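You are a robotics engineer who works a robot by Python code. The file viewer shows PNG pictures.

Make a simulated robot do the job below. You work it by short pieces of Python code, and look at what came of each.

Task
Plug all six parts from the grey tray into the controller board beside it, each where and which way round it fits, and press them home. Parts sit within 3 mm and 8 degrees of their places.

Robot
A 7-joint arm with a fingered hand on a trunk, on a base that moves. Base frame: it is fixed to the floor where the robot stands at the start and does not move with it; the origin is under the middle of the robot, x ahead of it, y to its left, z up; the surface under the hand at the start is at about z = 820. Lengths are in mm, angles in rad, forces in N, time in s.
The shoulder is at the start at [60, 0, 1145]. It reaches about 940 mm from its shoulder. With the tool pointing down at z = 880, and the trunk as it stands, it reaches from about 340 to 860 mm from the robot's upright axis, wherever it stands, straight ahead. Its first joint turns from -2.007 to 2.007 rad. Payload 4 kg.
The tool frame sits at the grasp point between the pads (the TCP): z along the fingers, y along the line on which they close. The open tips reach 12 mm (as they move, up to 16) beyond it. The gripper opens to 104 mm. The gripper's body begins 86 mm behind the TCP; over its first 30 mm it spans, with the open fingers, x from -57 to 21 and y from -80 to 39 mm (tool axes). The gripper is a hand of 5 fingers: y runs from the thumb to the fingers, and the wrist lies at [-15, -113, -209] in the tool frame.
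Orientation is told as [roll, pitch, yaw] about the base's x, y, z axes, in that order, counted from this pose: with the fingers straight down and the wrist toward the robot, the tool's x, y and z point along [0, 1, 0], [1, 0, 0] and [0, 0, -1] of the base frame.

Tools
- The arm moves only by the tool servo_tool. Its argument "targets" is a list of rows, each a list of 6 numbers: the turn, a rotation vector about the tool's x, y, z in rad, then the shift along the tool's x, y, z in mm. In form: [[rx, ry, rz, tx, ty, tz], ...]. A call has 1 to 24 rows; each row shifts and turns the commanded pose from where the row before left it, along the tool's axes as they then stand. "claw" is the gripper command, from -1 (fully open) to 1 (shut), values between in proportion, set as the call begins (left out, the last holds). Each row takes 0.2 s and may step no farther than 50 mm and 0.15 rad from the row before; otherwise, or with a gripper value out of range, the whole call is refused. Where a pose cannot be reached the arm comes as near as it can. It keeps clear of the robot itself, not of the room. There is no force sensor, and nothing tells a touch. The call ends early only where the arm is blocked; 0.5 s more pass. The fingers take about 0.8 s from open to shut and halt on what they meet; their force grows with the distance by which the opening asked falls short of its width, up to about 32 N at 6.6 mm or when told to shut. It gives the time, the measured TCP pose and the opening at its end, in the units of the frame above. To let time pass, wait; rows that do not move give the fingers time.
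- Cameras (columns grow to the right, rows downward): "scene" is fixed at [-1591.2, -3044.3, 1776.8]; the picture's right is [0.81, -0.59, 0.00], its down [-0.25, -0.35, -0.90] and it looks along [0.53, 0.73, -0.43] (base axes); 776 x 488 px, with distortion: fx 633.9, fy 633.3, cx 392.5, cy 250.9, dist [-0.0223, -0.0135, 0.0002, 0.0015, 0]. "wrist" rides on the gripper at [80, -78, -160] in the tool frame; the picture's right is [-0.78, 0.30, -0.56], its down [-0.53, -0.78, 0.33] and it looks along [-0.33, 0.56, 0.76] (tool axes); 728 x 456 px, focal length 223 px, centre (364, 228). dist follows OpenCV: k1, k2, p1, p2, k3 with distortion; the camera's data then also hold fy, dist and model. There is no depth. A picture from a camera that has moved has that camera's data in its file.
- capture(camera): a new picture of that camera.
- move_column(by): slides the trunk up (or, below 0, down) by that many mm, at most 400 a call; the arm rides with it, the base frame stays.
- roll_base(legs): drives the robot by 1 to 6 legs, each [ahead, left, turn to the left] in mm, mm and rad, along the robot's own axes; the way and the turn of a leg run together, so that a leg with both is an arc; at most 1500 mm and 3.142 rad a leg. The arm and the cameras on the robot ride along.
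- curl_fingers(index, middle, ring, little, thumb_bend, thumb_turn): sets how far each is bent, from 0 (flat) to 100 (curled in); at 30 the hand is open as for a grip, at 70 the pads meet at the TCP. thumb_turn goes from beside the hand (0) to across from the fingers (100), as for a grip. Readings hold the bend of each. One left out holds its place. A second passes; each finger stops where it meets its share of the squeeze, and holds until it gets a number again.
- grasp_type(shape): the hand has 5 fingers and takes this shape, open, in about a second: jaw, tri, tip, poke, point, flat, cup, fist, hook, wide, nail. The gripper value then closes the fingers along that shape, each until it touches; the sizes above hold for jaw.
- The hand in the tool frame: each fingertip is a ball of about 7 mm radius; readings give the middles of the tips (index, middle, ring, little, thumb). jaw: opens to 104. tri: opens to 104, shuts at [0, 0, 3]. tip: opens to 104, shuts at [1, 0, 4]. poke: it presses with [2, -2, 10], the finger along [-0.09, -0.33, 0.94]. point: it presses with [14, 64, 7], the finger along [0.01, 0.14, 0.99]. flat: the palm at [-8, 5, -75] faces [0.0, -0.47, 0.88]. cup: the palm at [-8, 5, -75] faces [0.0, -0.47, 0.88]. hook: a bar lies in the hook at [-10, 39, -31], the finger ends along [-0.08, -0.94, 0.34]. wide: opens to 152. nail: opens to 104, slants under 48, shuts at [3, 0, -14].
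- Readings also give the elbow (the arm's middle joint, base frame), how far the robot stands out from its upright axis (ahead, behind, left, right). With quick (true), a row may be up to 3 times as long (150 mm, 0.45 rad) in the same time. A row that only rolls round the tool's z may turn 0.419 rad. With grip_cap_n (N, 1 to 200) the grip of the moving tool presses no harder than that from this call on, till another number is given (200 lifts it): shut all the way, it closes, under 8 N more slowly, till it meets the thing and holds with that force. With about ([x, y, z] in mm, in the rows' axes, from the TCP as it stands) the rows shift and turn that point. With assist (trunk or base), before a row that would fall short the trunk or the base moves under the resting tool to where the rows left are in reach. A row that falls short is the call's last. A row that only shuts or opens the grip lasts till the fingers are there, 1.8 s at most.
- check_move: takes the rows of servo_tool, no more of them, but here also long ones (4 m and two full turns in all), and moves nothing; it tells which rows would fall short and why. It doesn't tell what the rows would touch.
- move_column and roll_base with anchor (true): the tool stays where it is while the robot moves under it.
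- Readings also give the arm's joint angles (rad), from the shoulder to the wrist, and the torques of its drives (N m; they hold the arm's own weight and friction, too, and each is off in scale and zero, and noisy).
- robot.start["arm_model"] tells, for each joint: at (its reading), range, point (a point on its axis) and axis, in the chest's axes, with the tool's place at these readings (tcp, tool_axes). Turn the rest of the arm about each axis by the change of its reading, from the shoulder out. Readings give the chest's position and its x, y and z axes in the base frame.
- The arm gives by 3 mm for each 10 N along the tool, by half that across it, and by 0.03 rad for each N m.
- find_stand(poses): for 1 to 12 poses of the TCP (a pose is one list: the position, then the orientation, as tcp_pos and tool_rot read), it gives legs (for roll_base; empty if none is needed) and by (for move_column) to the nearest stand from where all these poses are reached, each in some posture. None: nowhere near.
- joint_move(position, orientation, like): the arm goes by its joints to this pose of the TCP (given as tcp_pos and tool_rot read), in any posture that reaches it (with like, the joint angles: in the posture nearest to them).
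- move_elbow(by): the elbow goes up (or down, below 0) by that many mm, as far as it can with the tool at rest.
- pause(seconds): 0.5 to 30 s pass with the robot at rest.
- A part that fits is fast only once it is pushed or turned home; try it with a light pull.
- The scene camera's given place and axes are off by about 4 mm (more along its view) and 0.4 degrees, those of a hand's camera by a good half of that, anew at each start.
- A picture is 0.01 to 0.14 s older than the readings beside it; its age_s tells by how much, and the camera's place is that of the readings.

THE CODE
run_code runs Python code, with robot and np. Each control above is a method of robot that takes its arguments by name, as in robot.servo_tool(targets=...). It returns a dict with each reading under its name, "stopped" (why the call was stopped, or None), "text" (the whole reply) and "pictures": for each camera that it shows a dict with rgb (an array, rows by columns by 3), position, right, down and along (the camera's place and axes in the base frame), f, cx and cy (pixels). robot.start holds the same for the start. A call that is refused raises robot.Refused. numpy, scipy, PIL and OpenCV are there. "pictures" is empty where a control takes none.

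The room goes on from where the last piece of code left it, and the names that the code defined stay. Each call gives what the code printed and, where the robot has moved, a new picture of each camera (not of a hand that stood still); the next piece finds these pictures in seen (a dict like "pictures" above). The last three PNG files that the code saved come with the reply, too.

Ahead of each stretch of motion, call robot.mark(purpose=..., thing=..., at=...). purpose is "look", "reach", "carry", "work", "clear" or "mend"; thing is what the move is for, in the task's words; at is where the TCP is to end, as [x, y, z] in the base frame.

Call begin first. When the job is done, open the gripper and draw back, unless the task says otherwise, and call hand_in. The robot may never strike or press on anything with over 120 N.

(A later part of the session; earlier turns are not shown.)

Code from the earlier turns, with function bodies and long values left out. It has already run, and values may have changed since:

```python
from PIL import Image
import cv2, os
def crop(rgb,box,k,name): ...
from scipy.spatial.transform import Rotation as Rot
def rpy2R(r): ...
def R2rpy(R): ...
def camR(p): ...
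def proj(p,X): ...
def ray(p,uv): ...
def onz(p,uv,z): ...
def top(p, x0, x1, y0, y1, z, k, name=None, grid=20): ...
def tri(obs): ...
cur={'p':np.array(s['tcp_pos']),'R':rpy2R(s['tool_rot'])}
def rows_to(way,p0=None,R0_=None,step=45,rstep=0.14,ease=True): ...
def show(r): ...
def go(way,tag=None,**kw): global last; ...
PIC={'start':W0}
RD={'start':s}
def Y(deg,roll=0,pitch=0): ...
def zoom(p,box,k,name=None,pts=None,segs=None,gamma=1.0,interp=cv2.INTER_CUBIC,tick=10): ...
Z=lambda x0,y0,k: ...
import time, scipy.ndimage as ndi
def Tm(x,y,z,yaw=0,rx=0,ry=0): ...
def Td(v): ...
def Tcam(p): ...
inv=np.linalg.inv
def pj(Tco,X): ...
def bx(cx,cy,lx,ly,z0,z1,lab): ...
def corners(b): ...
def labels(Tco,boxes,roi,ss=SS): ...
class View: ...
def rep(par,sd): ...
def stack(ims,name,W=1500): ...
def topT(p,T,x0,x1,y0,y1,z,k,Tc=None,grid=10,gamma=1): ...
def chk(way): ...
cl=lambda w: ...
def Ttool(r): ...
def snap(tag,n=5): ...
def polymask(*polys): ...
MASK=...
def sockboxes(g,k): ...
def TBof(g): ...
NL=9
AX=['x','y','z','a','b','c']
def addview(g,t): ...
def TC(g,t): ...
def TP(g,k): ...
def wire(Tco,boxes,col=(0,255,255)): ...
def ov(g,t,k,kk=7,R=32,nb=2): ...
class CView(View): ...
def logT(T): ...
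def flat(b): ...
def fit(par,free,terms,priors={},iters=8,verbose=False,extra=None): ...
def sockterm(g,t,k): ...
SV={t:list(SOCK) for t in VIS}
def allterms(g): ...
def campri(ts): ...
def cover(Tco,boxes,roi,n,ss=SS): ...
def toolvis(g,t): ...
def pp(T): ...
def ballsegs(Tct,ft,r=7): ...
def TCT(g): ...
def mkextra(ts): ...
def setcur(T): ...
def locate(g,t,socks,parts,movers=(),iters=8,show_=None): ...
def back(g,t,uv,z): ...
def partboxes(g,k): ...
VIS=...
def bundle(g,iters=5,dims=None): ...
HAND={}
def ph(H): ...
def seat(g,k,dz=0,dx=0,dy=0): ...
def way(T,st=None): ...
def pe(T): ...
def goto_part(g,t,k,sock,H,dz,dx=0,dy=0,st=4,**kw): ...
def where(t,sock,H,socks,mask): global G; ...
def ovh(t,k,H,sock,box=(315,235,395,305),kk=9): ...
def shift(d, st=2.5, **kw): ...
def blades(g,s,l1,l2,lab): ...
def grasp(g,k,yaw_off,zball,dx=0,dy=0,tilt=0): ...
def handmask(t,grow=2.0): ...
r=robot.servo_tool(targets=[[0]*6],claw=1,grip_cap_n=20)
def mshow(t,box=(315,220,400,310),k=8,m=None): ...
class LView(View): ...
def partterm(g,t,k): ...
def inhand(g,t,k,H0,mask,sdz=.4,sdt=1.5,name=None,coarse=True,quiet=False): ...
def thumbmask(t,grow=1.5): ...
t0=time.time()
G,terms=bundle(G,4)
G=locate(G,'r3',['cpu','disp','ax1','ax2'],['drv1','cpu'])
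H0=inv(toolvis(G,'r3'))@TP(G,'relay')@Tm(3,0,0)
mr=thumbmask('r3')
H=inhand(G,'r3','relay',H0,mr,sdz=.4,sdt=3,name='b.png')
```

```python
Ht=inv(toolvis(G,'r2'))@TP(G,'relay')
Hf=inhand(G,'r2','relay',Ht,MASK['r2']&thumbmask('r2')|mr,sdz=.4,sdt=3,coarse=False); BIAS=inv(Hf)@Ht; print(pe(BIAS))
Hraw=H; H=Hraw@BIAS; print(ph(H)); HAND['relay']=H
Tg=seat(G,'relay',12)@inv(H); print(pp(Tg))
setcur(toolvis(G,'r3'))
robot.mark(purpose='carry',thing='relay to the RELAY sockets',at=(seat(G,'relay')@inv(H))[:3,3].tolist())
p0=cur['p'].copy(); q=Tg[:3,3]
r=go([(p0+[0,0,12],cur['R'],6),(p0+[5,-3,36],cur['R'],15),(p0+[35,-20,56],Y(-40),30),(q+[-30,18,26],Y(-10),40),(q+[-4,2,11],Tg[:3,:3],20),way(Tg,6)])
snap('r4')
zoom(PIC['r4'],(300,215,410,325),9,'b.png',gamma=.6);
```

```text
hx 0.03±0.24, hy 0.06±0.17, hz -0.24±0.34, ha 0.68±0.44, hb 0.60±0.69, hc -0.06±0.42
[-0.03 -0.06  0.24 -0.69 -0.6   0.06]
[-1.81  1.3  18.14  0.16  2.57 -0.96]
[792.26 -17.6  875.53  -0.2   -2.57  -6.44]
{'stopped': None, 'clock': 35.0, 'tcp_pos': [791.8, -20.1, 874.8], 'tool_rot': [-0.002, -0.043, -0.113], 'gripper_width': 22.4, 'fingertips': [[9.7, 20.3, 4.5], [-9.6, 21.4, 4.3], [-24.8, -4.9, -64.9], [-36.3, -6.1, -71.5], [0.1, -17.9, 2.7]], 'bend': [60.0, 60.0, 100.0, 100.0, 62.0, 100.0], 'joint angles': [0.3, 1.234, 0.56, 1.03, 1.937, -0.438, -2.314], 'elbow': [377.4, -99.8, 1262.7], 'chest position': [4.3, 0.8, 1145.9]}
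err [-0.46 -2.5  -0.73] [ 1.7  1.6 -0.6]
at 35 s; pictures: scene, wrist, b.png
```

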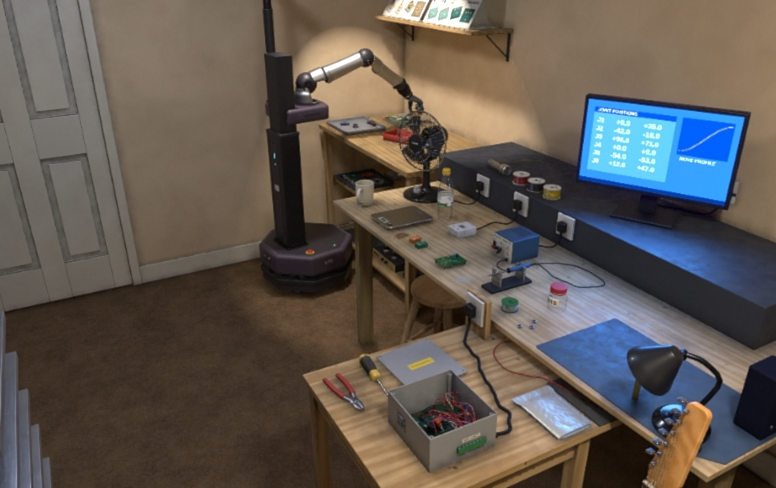

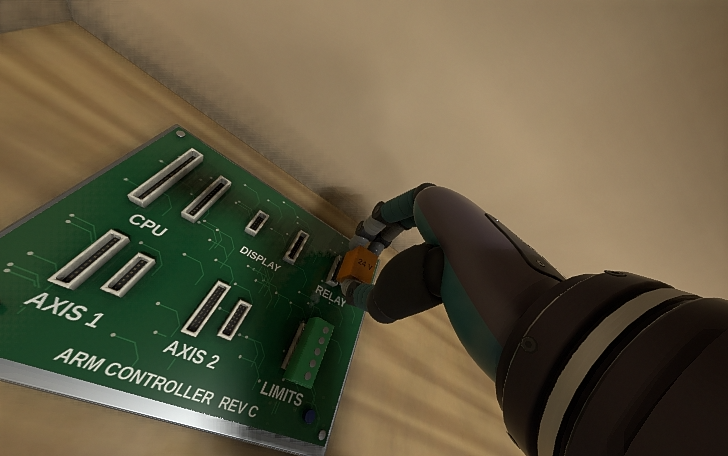

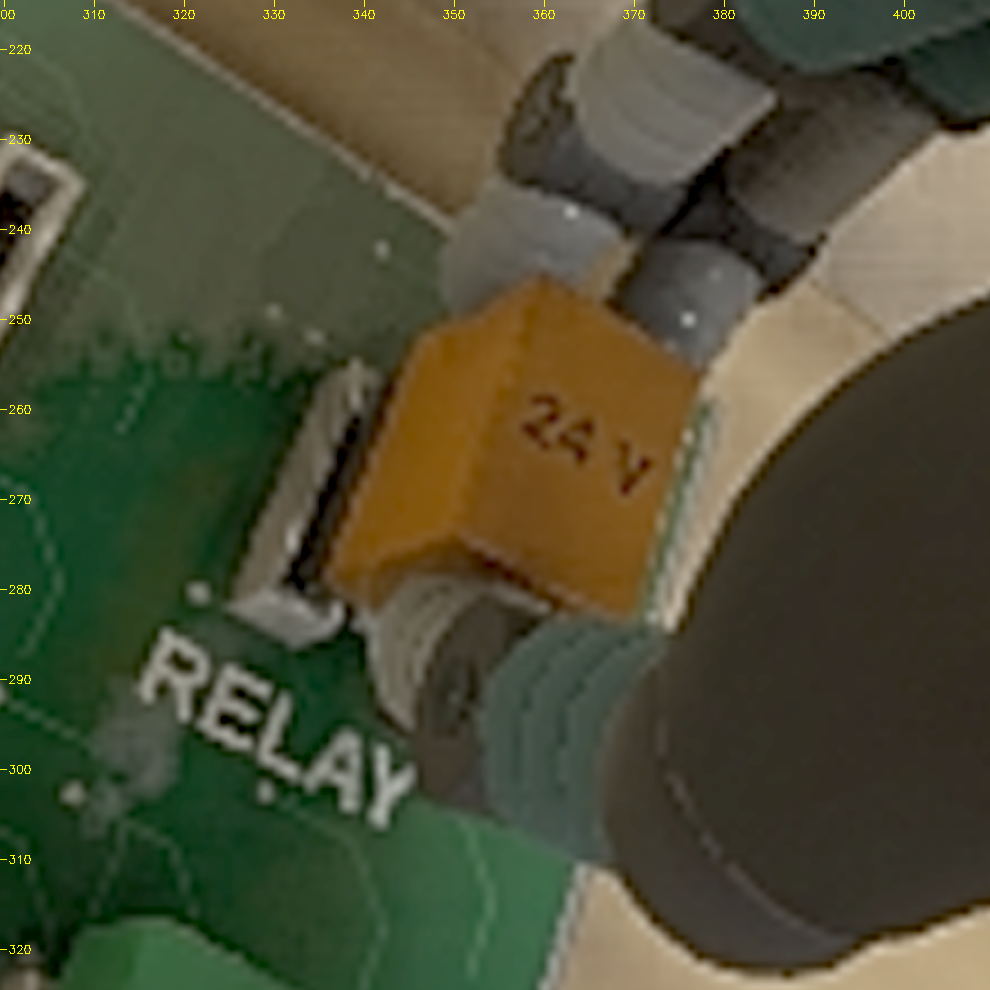

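```python
SB=['cpu','disp','ax1','ax2']
mr=thumbmask('r4'); MASK['r4']=handmask('r4')|polymask([(333,280),(345,250),(380,250),(375,290)])
G=locate(G,'r4',SB,[])
Hraw=inhand(G,'r4','relay',Hraw,mr,sdz=.4,sdt=3,name='b.png'); H=Hraw@BIAS; print(ph(H))
print('part in socket frame',pe(inv(seat(G,'relay'))@toolvis(G,'r4')@H))
def seated(g,t,k,sock,mask=None,name=None,sdz=1.5,sdt=1.0):
    H0=inv(toolvis(g,t))@seat(g,sock); Hs=inhand(g,t,k,H0,MASK[t] if mask is None else mask,sdz=sdz,sdt=sdt,name=name,coarse=False,quiet=True)
    e=pe(inv(seat(g,sock))@toolvis(g,t)@Hs); print(t,k,'seated at',e); return e
for t in('r4','r2','r1'): seated(G,t,'term','lim',name='c.png' if t=='r4' else None)
stack(ovh('r4','relay',H,'relay'),'a.png')
```

```text
r4x -0.57±0.16, r4y -0.19±0.18, r4z -0.17±0.08, r4a 0.12±0.06, r4b -0.01±0.05, r4c 0.12±0.02
tool [792.34 -17.97 874.92  -0.03  -2.36  -6.3 ] read [791.8  -20.1  874.8   -0.11  -2.46  -6.47]
hx -0.85±0.29, hy 0.47±0.17, hz -0.14±0.34, ha 0.53±0.40, hb 0.38±0.61, hc 0.36±0.36
[-1.32  0.45 18.23  0.7   2.94 -0.6 ]
part in socket frame [-0.79  0.16 11.25  0.7   0.58  0.51]
r4 term seated at [-0.52 -0.16  0.91 -0.27  1.34 -1.23]
r2 term seated at [ 0.1  -0.7  -0.03  0.55 -0.1  -0.74]
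r1 term seated at [-1.07  0.05  1.21 -0.97  0.03 -0.78]
at 35 s; pictures: b.png, c.png, a.png
```

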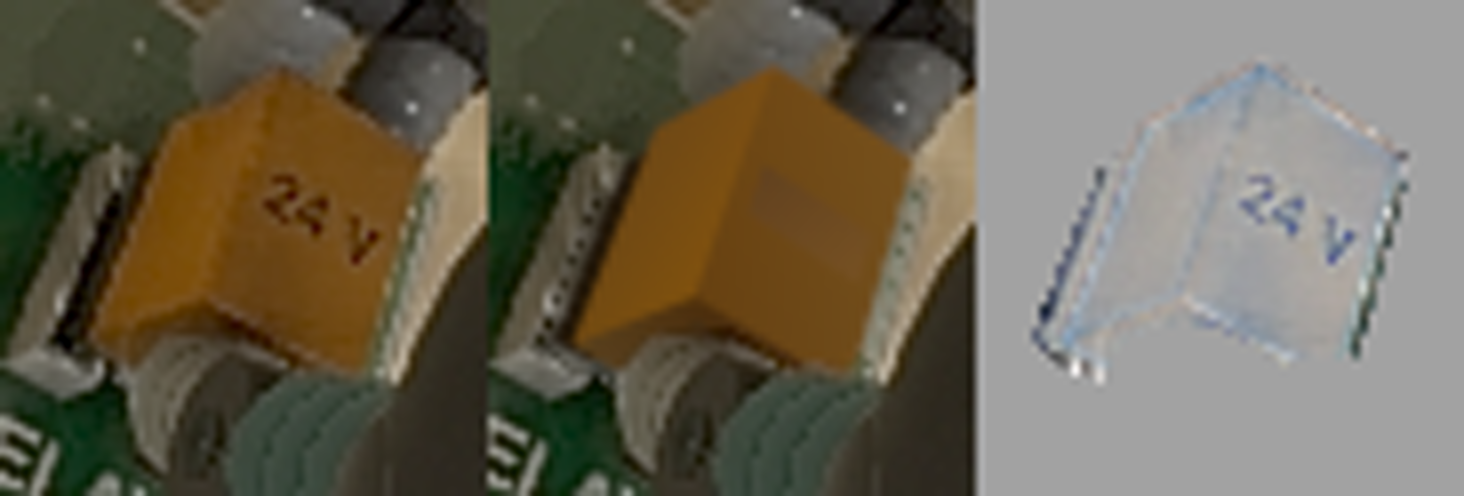

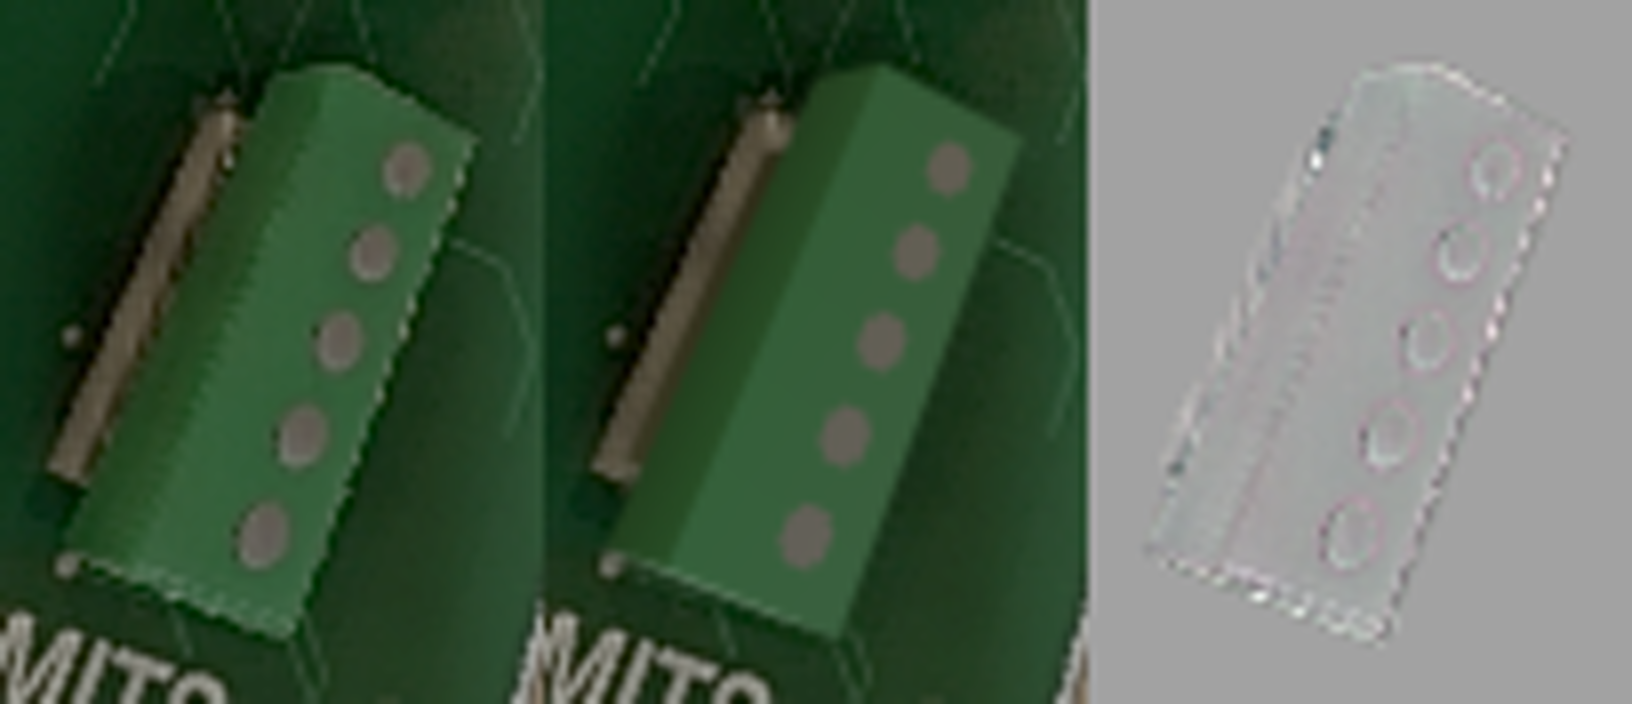

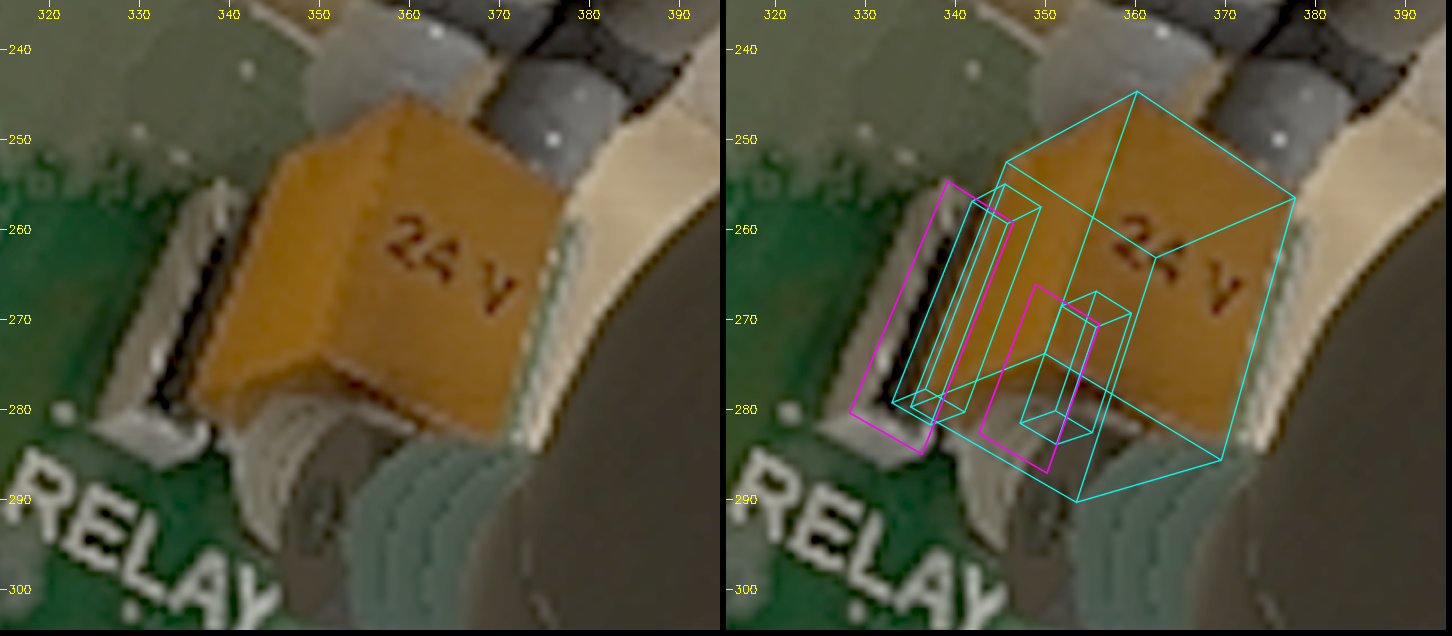

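```python
setcur(toolvis(G,'r4'))
r=shift([0.85,-0.25,-3.2],st=2); print(r['joint torques'])
def check(t,k,sock,socks,Hraw,B,mask=None,sdz=.4,sdt=1.5,occ=None):
    global G
    snap(t); m=thumbmask(t) if mask is None else mask
    uv=np.concatenate([pj(TCT(G)@Hraw,corners(b)) for b in partboxes(G,k)]); hull=cv2.convexHull(uv.astype(np.float32))[:,0]
    MASK[t]=handmask(t)|ndi.binary_dilation(polymask(hull),iterations=2)
    if occ is not None: MASK[t]|=occ(t)
    G=locate(G,t,socks,[])
    Hr=inhand(G,t,k,Hraw,m,sdz=sdz,sdt=sdt,coarse=False,name='b.png'); Hh=Hr@B; print('in hand',ph(Hh))
    e=pe(inv(seat(G,sock))@toolvis(G,t)@Hh); print('PART IN SOCKET FRAME',e,'tips',(inv(seat(G,sock))@toolvis(G,t)@Hh@[0,0,-G['bh'],1])[:3])
    stack(ovh(t,k,Hh,sock,box=(310,230,395,310),kk=8),'a.png'); return Hr,e
Hraw,e=check('r5','relay','relay',SB,Hraw,BIAS)
```

```text
{'stopped': None, 'clock': 35.7, 'tcp_pos': [793.6, -19.7, 872.1], 'tool_rot': [-0.002, -0.044, -0.114], 'gripper_width': 22.4, 'fingertips': [[9.7, 20.3, 4.5], [-9.6, 21.4, 4.3], [-24.8, -4.9, -64.9], [-36.3, -6.1, -71.5], [0.1, -17.9, 2.7]], 'bend': [60.0, 60.0, 100.0, 100.0, 62.0, 100.0], 'joint angles': [0.297, 1.244, 0.56, 1.018, 1.936, -0.438, -2.316], 'elbow': [375.2, -98.1, 1257.2], 'chest position': [4.2, 0.8, 1145.9]}
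err [ 0.45 -1.37  0.38] [-1.72 -2.71 -4.14]
[-0.77, -32.3, 3.72, -5.73, -0.35, 0.51, 0.0]
r5x 1.06±0.23, r5y 1.16±0.22, r5z -3.00±0.13, r5a -0.17±0.07, r5b -0.06±0.07, r5c 0.09±0.03
tool [793.81 -18.28 869.64  -0.43  -2.48  -6.46] read [793.6  -19.7  872.1   -0.11  -2.52  -6.53]
hx 0.14±0.30, hy -0.01±0.18, hz -0.11±0.34, ha 0.17±0.38, hb -0.15±0.59, hc 0.01±0.37
in hand [-1.33  0.58 18.34  0.87  2.78 -0.59]
PART IN SOCKET FRAME [ 0.88 -0.09  5.87  0.46  0.3   0.33] tips [ 0.85 -0.03 -0.85]
at 36 s; pictures: scene, wrist, b.png, a.png
```

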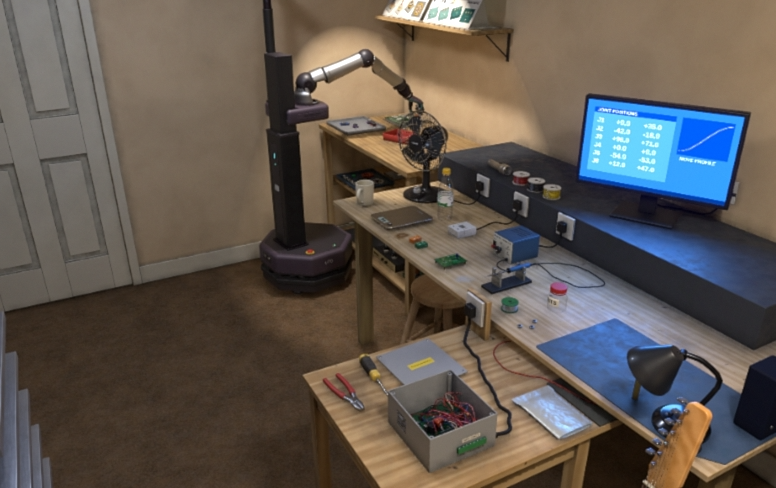

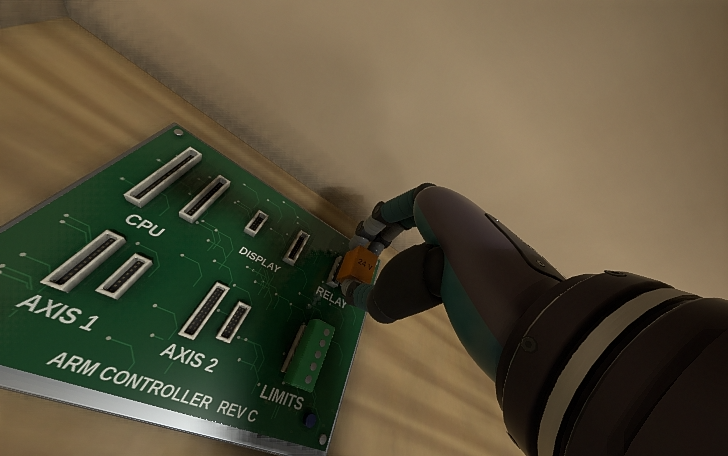

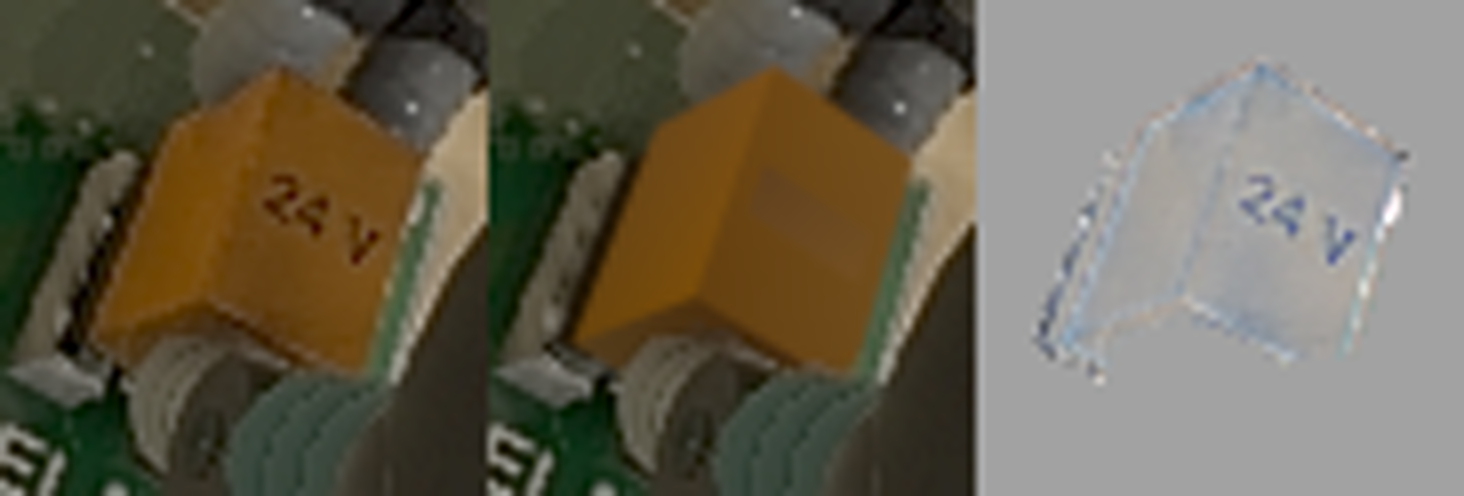

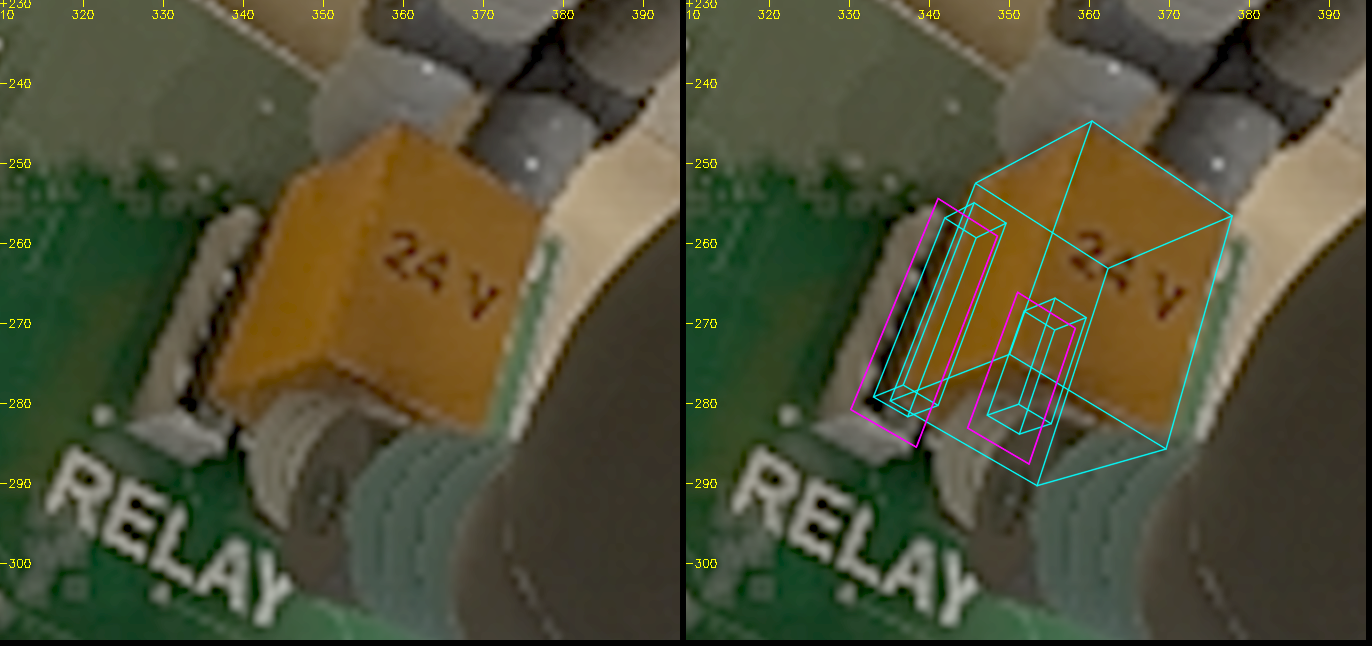

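```python
def setview(g,t,Ttl):
    g=dict(g); addview(g,t); T0=TC(g,t); T1=Ttl@inv(TCT(g))
    v=np.r_[T1[:3,3]-T0[:3,3],np.degrees(Rot.from_matrix(T1[:3,:3]@T0[:3,:3].T).as_rotvec())]
    for a,x in zip(AX,v): g[t+a]=x
    return g
def cmdT(t):
    T=np.eye(4); T[:3,3],T[:3,:3]=RD[t]['cmd']; return T
def locate(g,t,socks,parts,movers=(),show_=None,lm=()):
    addview(g,t)
    fr_={t+a:(.4 if a in 'xyz' else .1) for a in AX}; pr_={t+a:(0,.9 if a in 'xyz' else .13) for a in AX}
    for k in movers: fr_.update({k+'X':.4,k+'Y':.4,k+'A':.8})
    Tv=toolvis(g,t); Tr=Ttool(RD[t]); Tmid=Tv.copy(); Tmid[:3,3]=(Tv[:3,3]+Tr[:3,3])/2+[.2,.6,0]
    mk_=lambda g:[x for x in [sockterm(g,t,k) for k in socks]+[partterm(g,t,k) for k in list(parts)+list(movers)]+[f(g,t) for f in lm] if x]
    out=[]
    for T0 in(Tmid,cmdT(t)):
        h=setview(g,t,T0)
        for rnd in range(3):
            tm=mk_(h); h,sd=fit(h,fr_,tm,pr_,iters=4,extra=mkextra([t]))
        out.append((h,sd,tm))
    tm=out[0][2]; cs=[]
    for h,_,_ in out:
        cs.append(sum(np.log1p(((V.res(*fn(h),refit=True).reshape(-1,3)*V.sig/V.w[:,None])**2).sum(1)/200).sum() for V,fn in tm))
    print('starts',[pp(toolvis(h,t))[:3] for h,_,_ in out],np.round(cs))
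    g,sd,tm=out[int(np.argmin(cs))]
    for V,fn in tm: V.res(*fn(g),refit=True)
    rep(g,sd); print('tool',pp(toolvis(g,t)),'read',pp(Ttool(RD[t])))
    if show_: stack([V.pair(4) for V,_ in tm],show_)
    return g
G=locate(G,'r5',SB,[],show_='b.png'); Hh=Hraw@BIAS
print(pe(inv(seat(G,'relay'))@toolvis(G,'r5')@Hh))
stack(ovh('r5','relay',Hh,'relay',box=(310,230,395,310),kk=8),'a.png')
```

```text
starts [array([793.92, -18.26, 872.12]), array([793.91, -18.27, 872.11])] [11476. 11482.]
r5x 1.00±0.15, r5y 0.04±0.18, r5z 0.05±0.07, r5a 0.19±0.05, r5b -0.05±0.05, r5c 0.22±0.02
tool [793.92 -18.26 872.12  -0.08  -2.43  -6.34] read [793.6  -19.7  872.1   -0.11  -2.52  -6.53]
[0.98 0.05 8.34 0.82 0.35 0.47]
at 36 s; pictures: b.png, a.png
```

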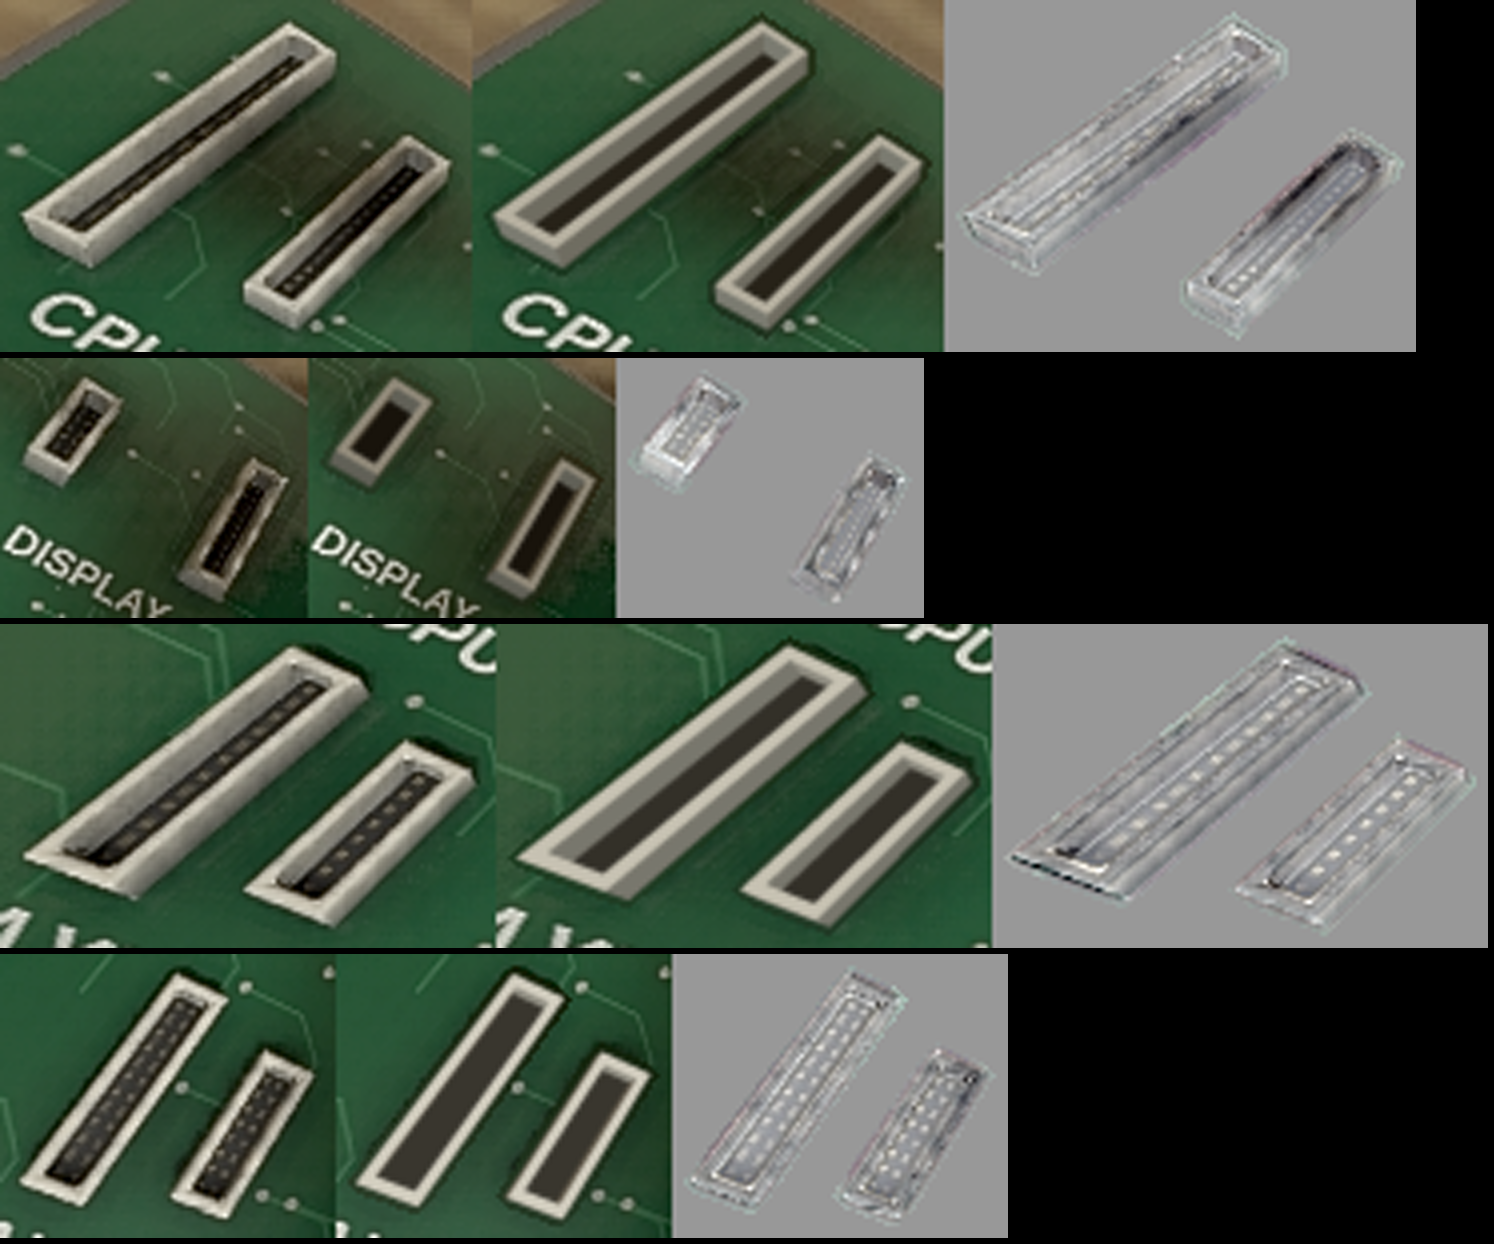

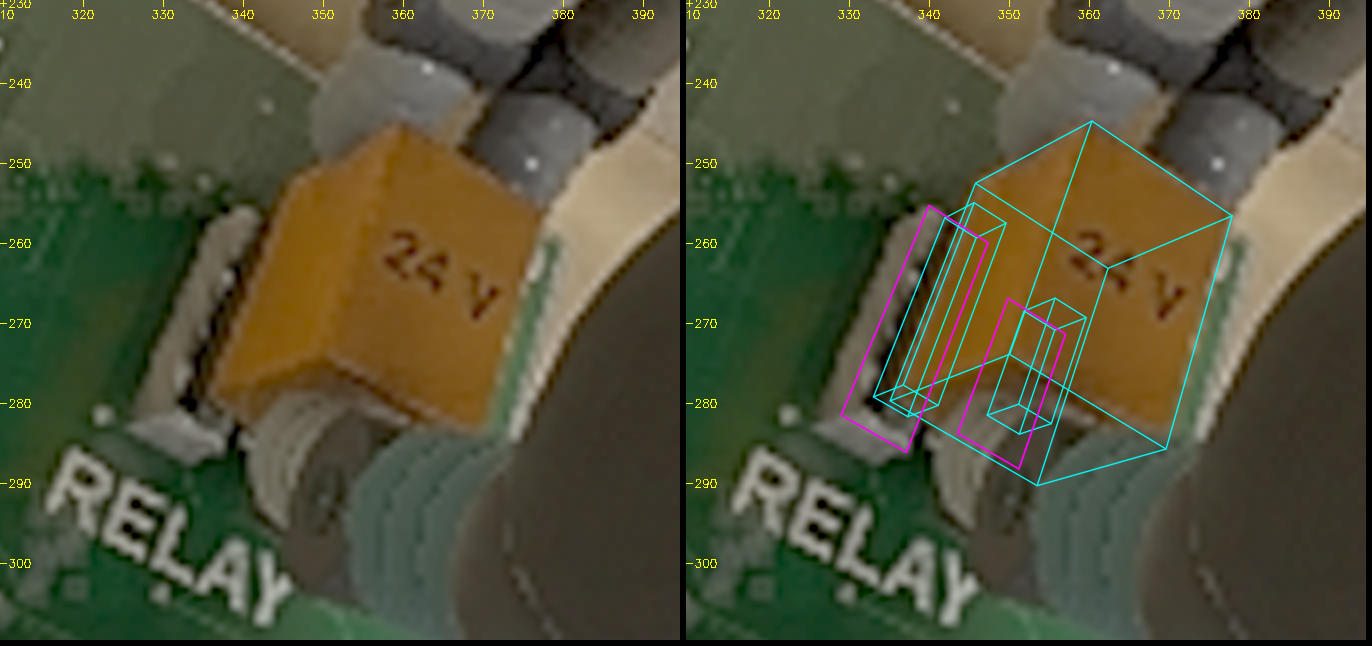

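```python
setcur(toolvis(G,'r5'))
robot.mark(purpose='work',thing='press the relay into the RELAY sockets',at=(seat(G,'relay')@inv(Hh))[:3,3].tolist())
def shifts(ds,**kw):
    W=[];p=cur['p'].copy()
    for d in ds:
        p=p+TBof(G)[:3,:3]@np.array(d[:3],float); W.append((p.copy(),cur['R'],d[3] if len(d)>3 else 2))
    r=go(W,**kw); print('torques',r['joint torques']); return r
r=shifts([(-0.9,-0.1,-0.6),(0,0,-3.6)])
Hraw,e=check('r6','relay','relay',SB,Hraw,BIAS)
```

```text
{'stopped': None, 'clock': 36.6, 'tcp_pos': [792.3, -18.6, 868.8], 'tool_rot': [-0.002, -0.046, -0.114], 'gripper_width': 22.5, 'fingertips': [[9.7, 20.3, 4.5], [-9.6, 21.4, 4.3], [-24.8, -4.9, -64.9], [-36.3, -6.1, -71.5], [0.1, -17.9, 2.7]], 'bend': [60.0, 61.0, 100.0, 100.0, 62.0, 100.0], 'joint angles': [0.293, 1.248, 0.553, 1.019, 1.929, -0.431, -2.306], 'elbow': [377.4, -94.5, 1255.9], 'chest position': [1.9, 0.2, 1145.2]}
err [-0.71 -0.35  0.88] [-0.98 -3.51 -3.29]
torques [-1.33, -29.07, 3.59, -4.72, -0.12, 0.36, 0.0]
starts [array([793.32, -18.  , 868.95]), array([793.32, -18.  , 868.95])] [11228. 11228.]
r6x 1.06±0.14, r6y 0.28±0.16, r6z -0.46±0.07, r6a 0.17±0.05, r6b -0.06±0.04, r6c 0.15±0.02
tool [793.32 -18.   868.95  -0.04  -2.5   -6.33] read [792.3  -18.6  868.8   -0.11  -2.64  -6.53]
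hx -0.13±0.23, hy -0.41±0.17, hz 0.04±0.32, ha -0.63±0.37, hb 0.71±0.46, hc 0.50±0.36
in hand [-1.73  0.46 18.31  0.28  3.48 -0.07]
PART IN SOCKET FRAME [ 0.26 -0.15  5.21  0.25  0.97  1.  ] tips [ 0.14 -0.12 -1.51]
at 37 s; pictures: scene, wrist, b.png, a.png
```

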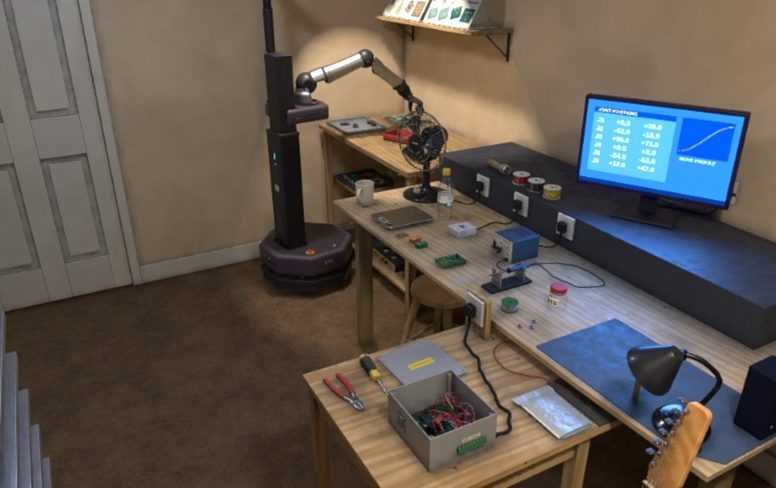

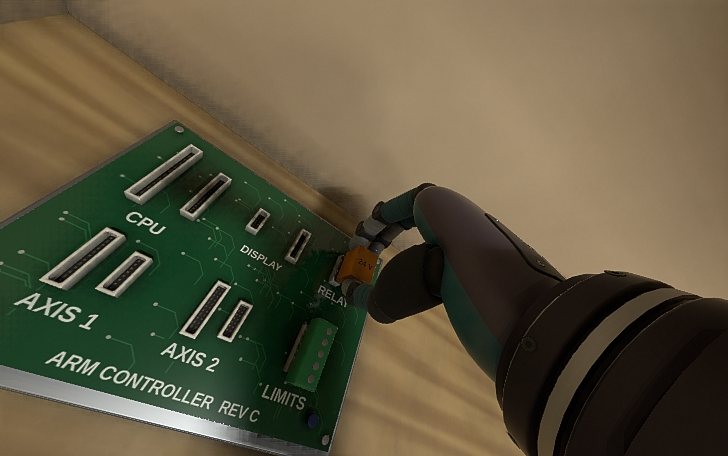

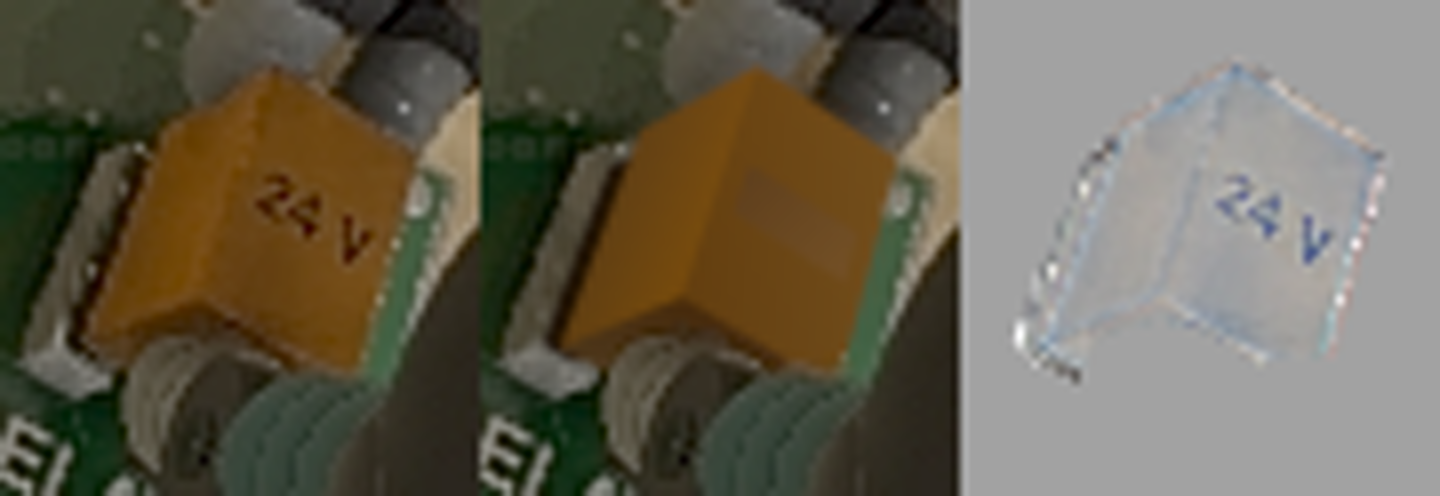

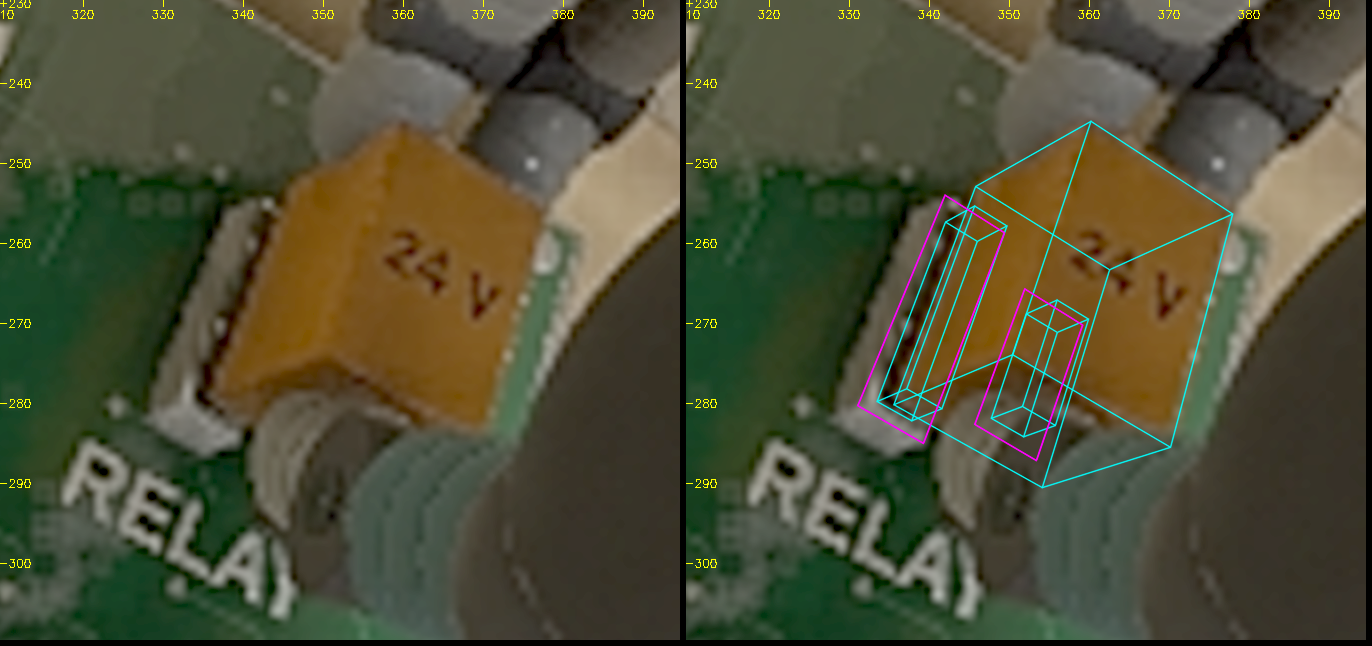

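```python
r=shifts([(0,0,-10,1.7)],grip_cap_n=30)
Hraw,e=check('r7','relay','relay',SB,Hraw,BIAS,sdz=1.5,sdt=2)
```

```text
{'stopped': None, 'clock': 38.2, 'tcp_pos': [792.9, -17.9, 867.2], 'tool_rot': [0.0, -0.05, -0.111], 'gripper_width': 22.1, 'fingertips': [[7.8, 18.1, 3.6], [-9.5, 18.0, 2.9], [-24.3, -4.0, -64.6], [-36.3, -6.1, -71.5], [0.5, -18.9, 3.0]], 'bend': [62.0, 62.0, 100.0, 100.0, 61.0, 100.0], 'joint angles': [0.281, 1.251, 0.529, 1.011, 1.95, -0.415, -2.309], 'elbow': [377.6, -90.2, 1255.8], 'chest position': [0.5, -0.0, 1143.9]}
err [-0.11  0.35  9.28] [ 0.57 -7.71 -0.2 ]
torques [0.27, -19.64, 0.78, -1.51, -0.24, -0.51, -0.04]
starts [array([793.72, -17.67, 866.75]), array([791.25, -19.95, 862.84])] [11889. 28371.]
r7x 1.02±0.14, r7y -1.03±0.16, r7z 0.46±0.07, r7a 0.07±0.05, r7b -0.00±0.04, r7c 0.12±0.02
tool [793.72 -17.67 866.75   0.04  -2.84  -6.32] read [792.9  -17.9  867.2   -0.    -2.86  -6.36]
hx -0.13±0.37, hy -1.04±0.27, hz -0.16±0.55, ha 0.21±0.48, hb -0.96±0.53, hc -1.06±0.39
in hand [-2.77  0.31 18.47  0.43  2.54 -1.15]
PART IN SOCKET FRAME [ 0.6  -0.78  2.84  0.52 -0.29 -0.06] tips [ 0.64 -0.72 -3.88]
at 38 s; pictures: scene, wrist, b.png, a.png
```

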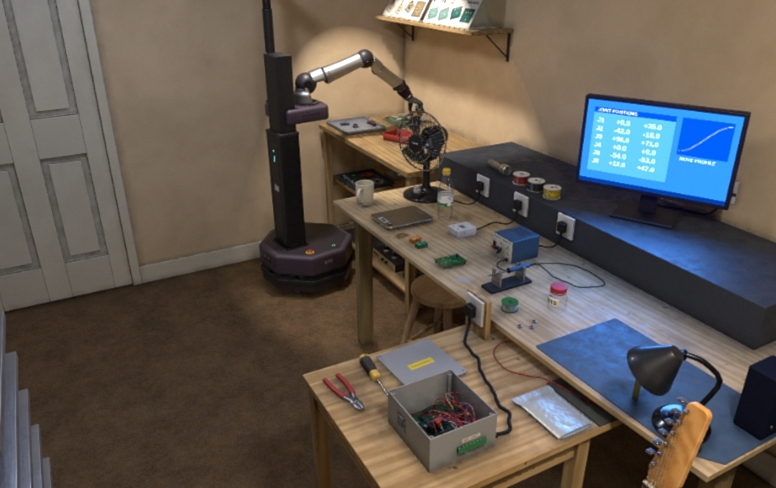

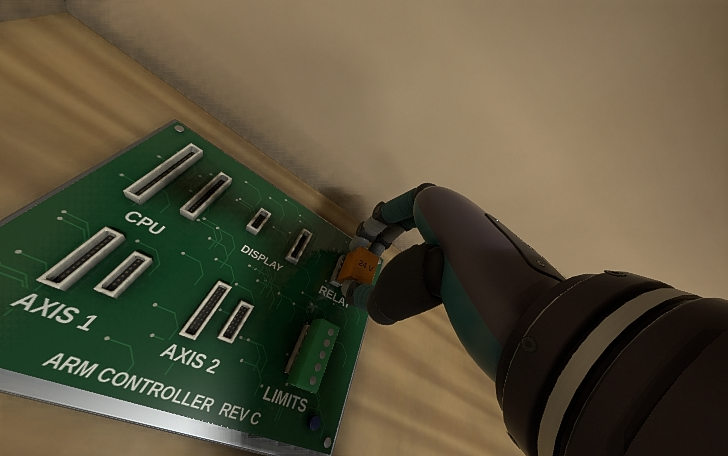

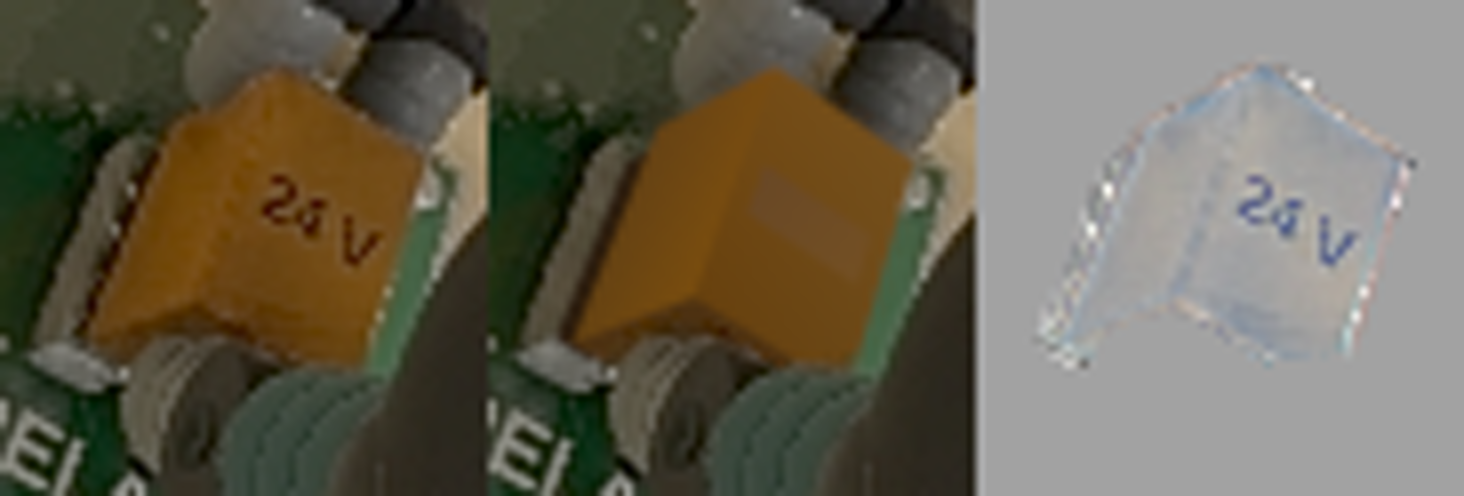

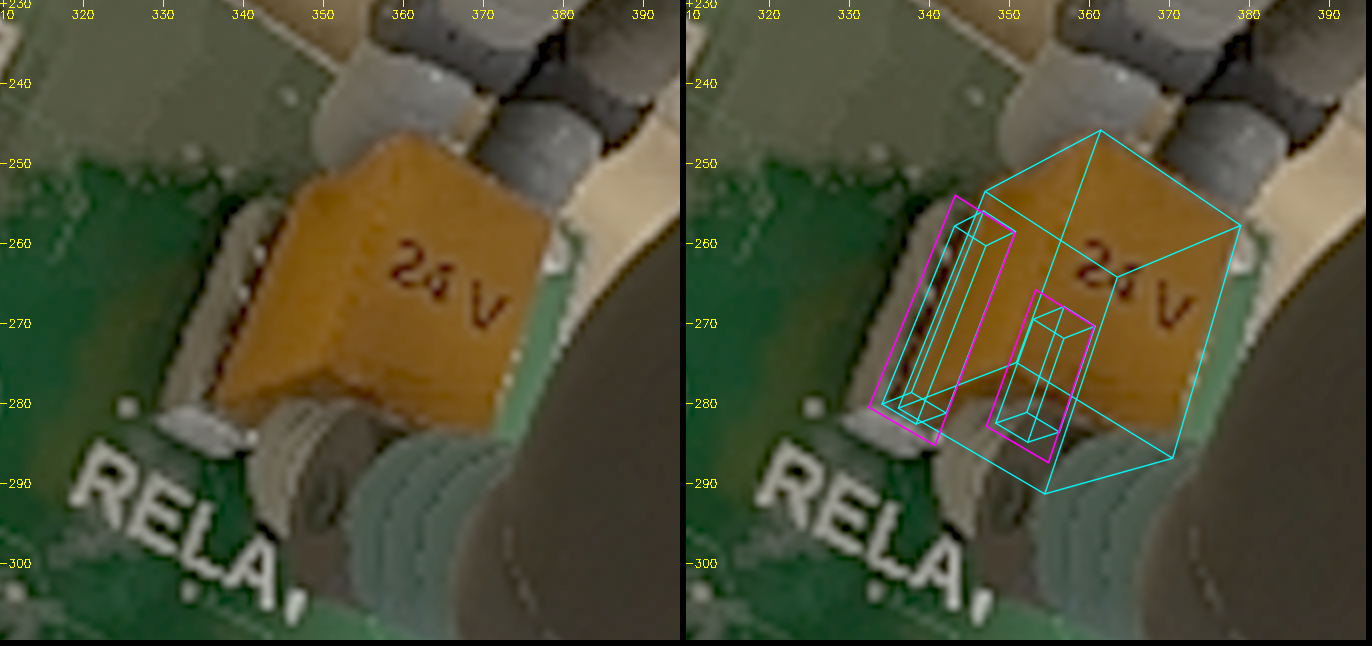

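```python
r=shifts([(0,0,-5,1.7)],grip_cap_n=32)
Hraw,e=check('r8','relay','relay',SB,Hraw,BIAS,sdz=1.5,sdt=2)
```

```text
{'stopped': None, 'clock': 39.2, 'tcp_pos': [792.4, -20.0, 862.2], 'tool_rot': [0.0, -0.047, -0.113], 'gripper_width': 21.8, 'fingertips': [[7.1, 19.1, 3.0], [-7.7, 18.9, 3.6], [-24.3, -4.0, -64.6], [-36.3, -6.1, -71.5], [0.5, -18.9, 3.0]], 'bend': [62.0, 62.0, 100.0, 100.0, 61.0, 100.0], 'joint angles': [0.281, 1.262, 0.529, 1.004, 1.948, -0.415, -2.311], 'elbow': [374.6, -92.8, 1250.4], 'chest position': [0.6, -0.1, 1144.0]}
err [-0.61 -1.75  9.28] [ 0.89 -4.73 -2.2 ]
torques [-1.48, -17.53, 1.24, -0.15, -0.06, -0.42, -0.01]
starts [array([793.72, -18.37, 862.03]), array([793.71, -18.67, 853.02])] [12282. 28629.]
r8x 1.23±0.13, r8y 0.42±0.15, r8z -0.69±0.07, r8a 0.16±0.05, r8b -0.10±0.04, r8c 0.21±0.01
tool [793.72 -18.37 862.03   0.03  -2.64  -6.37] read [792.4  -20.   862.2    0.    -2.69  -6.47]
hx 1.53±0.51, hy -0.44±0.36, hz -0.76±0.64, ha 0.43±0.56, hb -0.13±0.58, hc 0.23±0.44
in hand [-3.24  1.79 19.32  0.86  2.4  -0.93]
PART IN SOCKET FRAME [ 2.15 -1.92 -2.67  0.94 -0.24  0.1 ] tips [ 2.18 -1.81 -9.38]
at 39 s; pictures: scene, wrist, b.png, a.png
```

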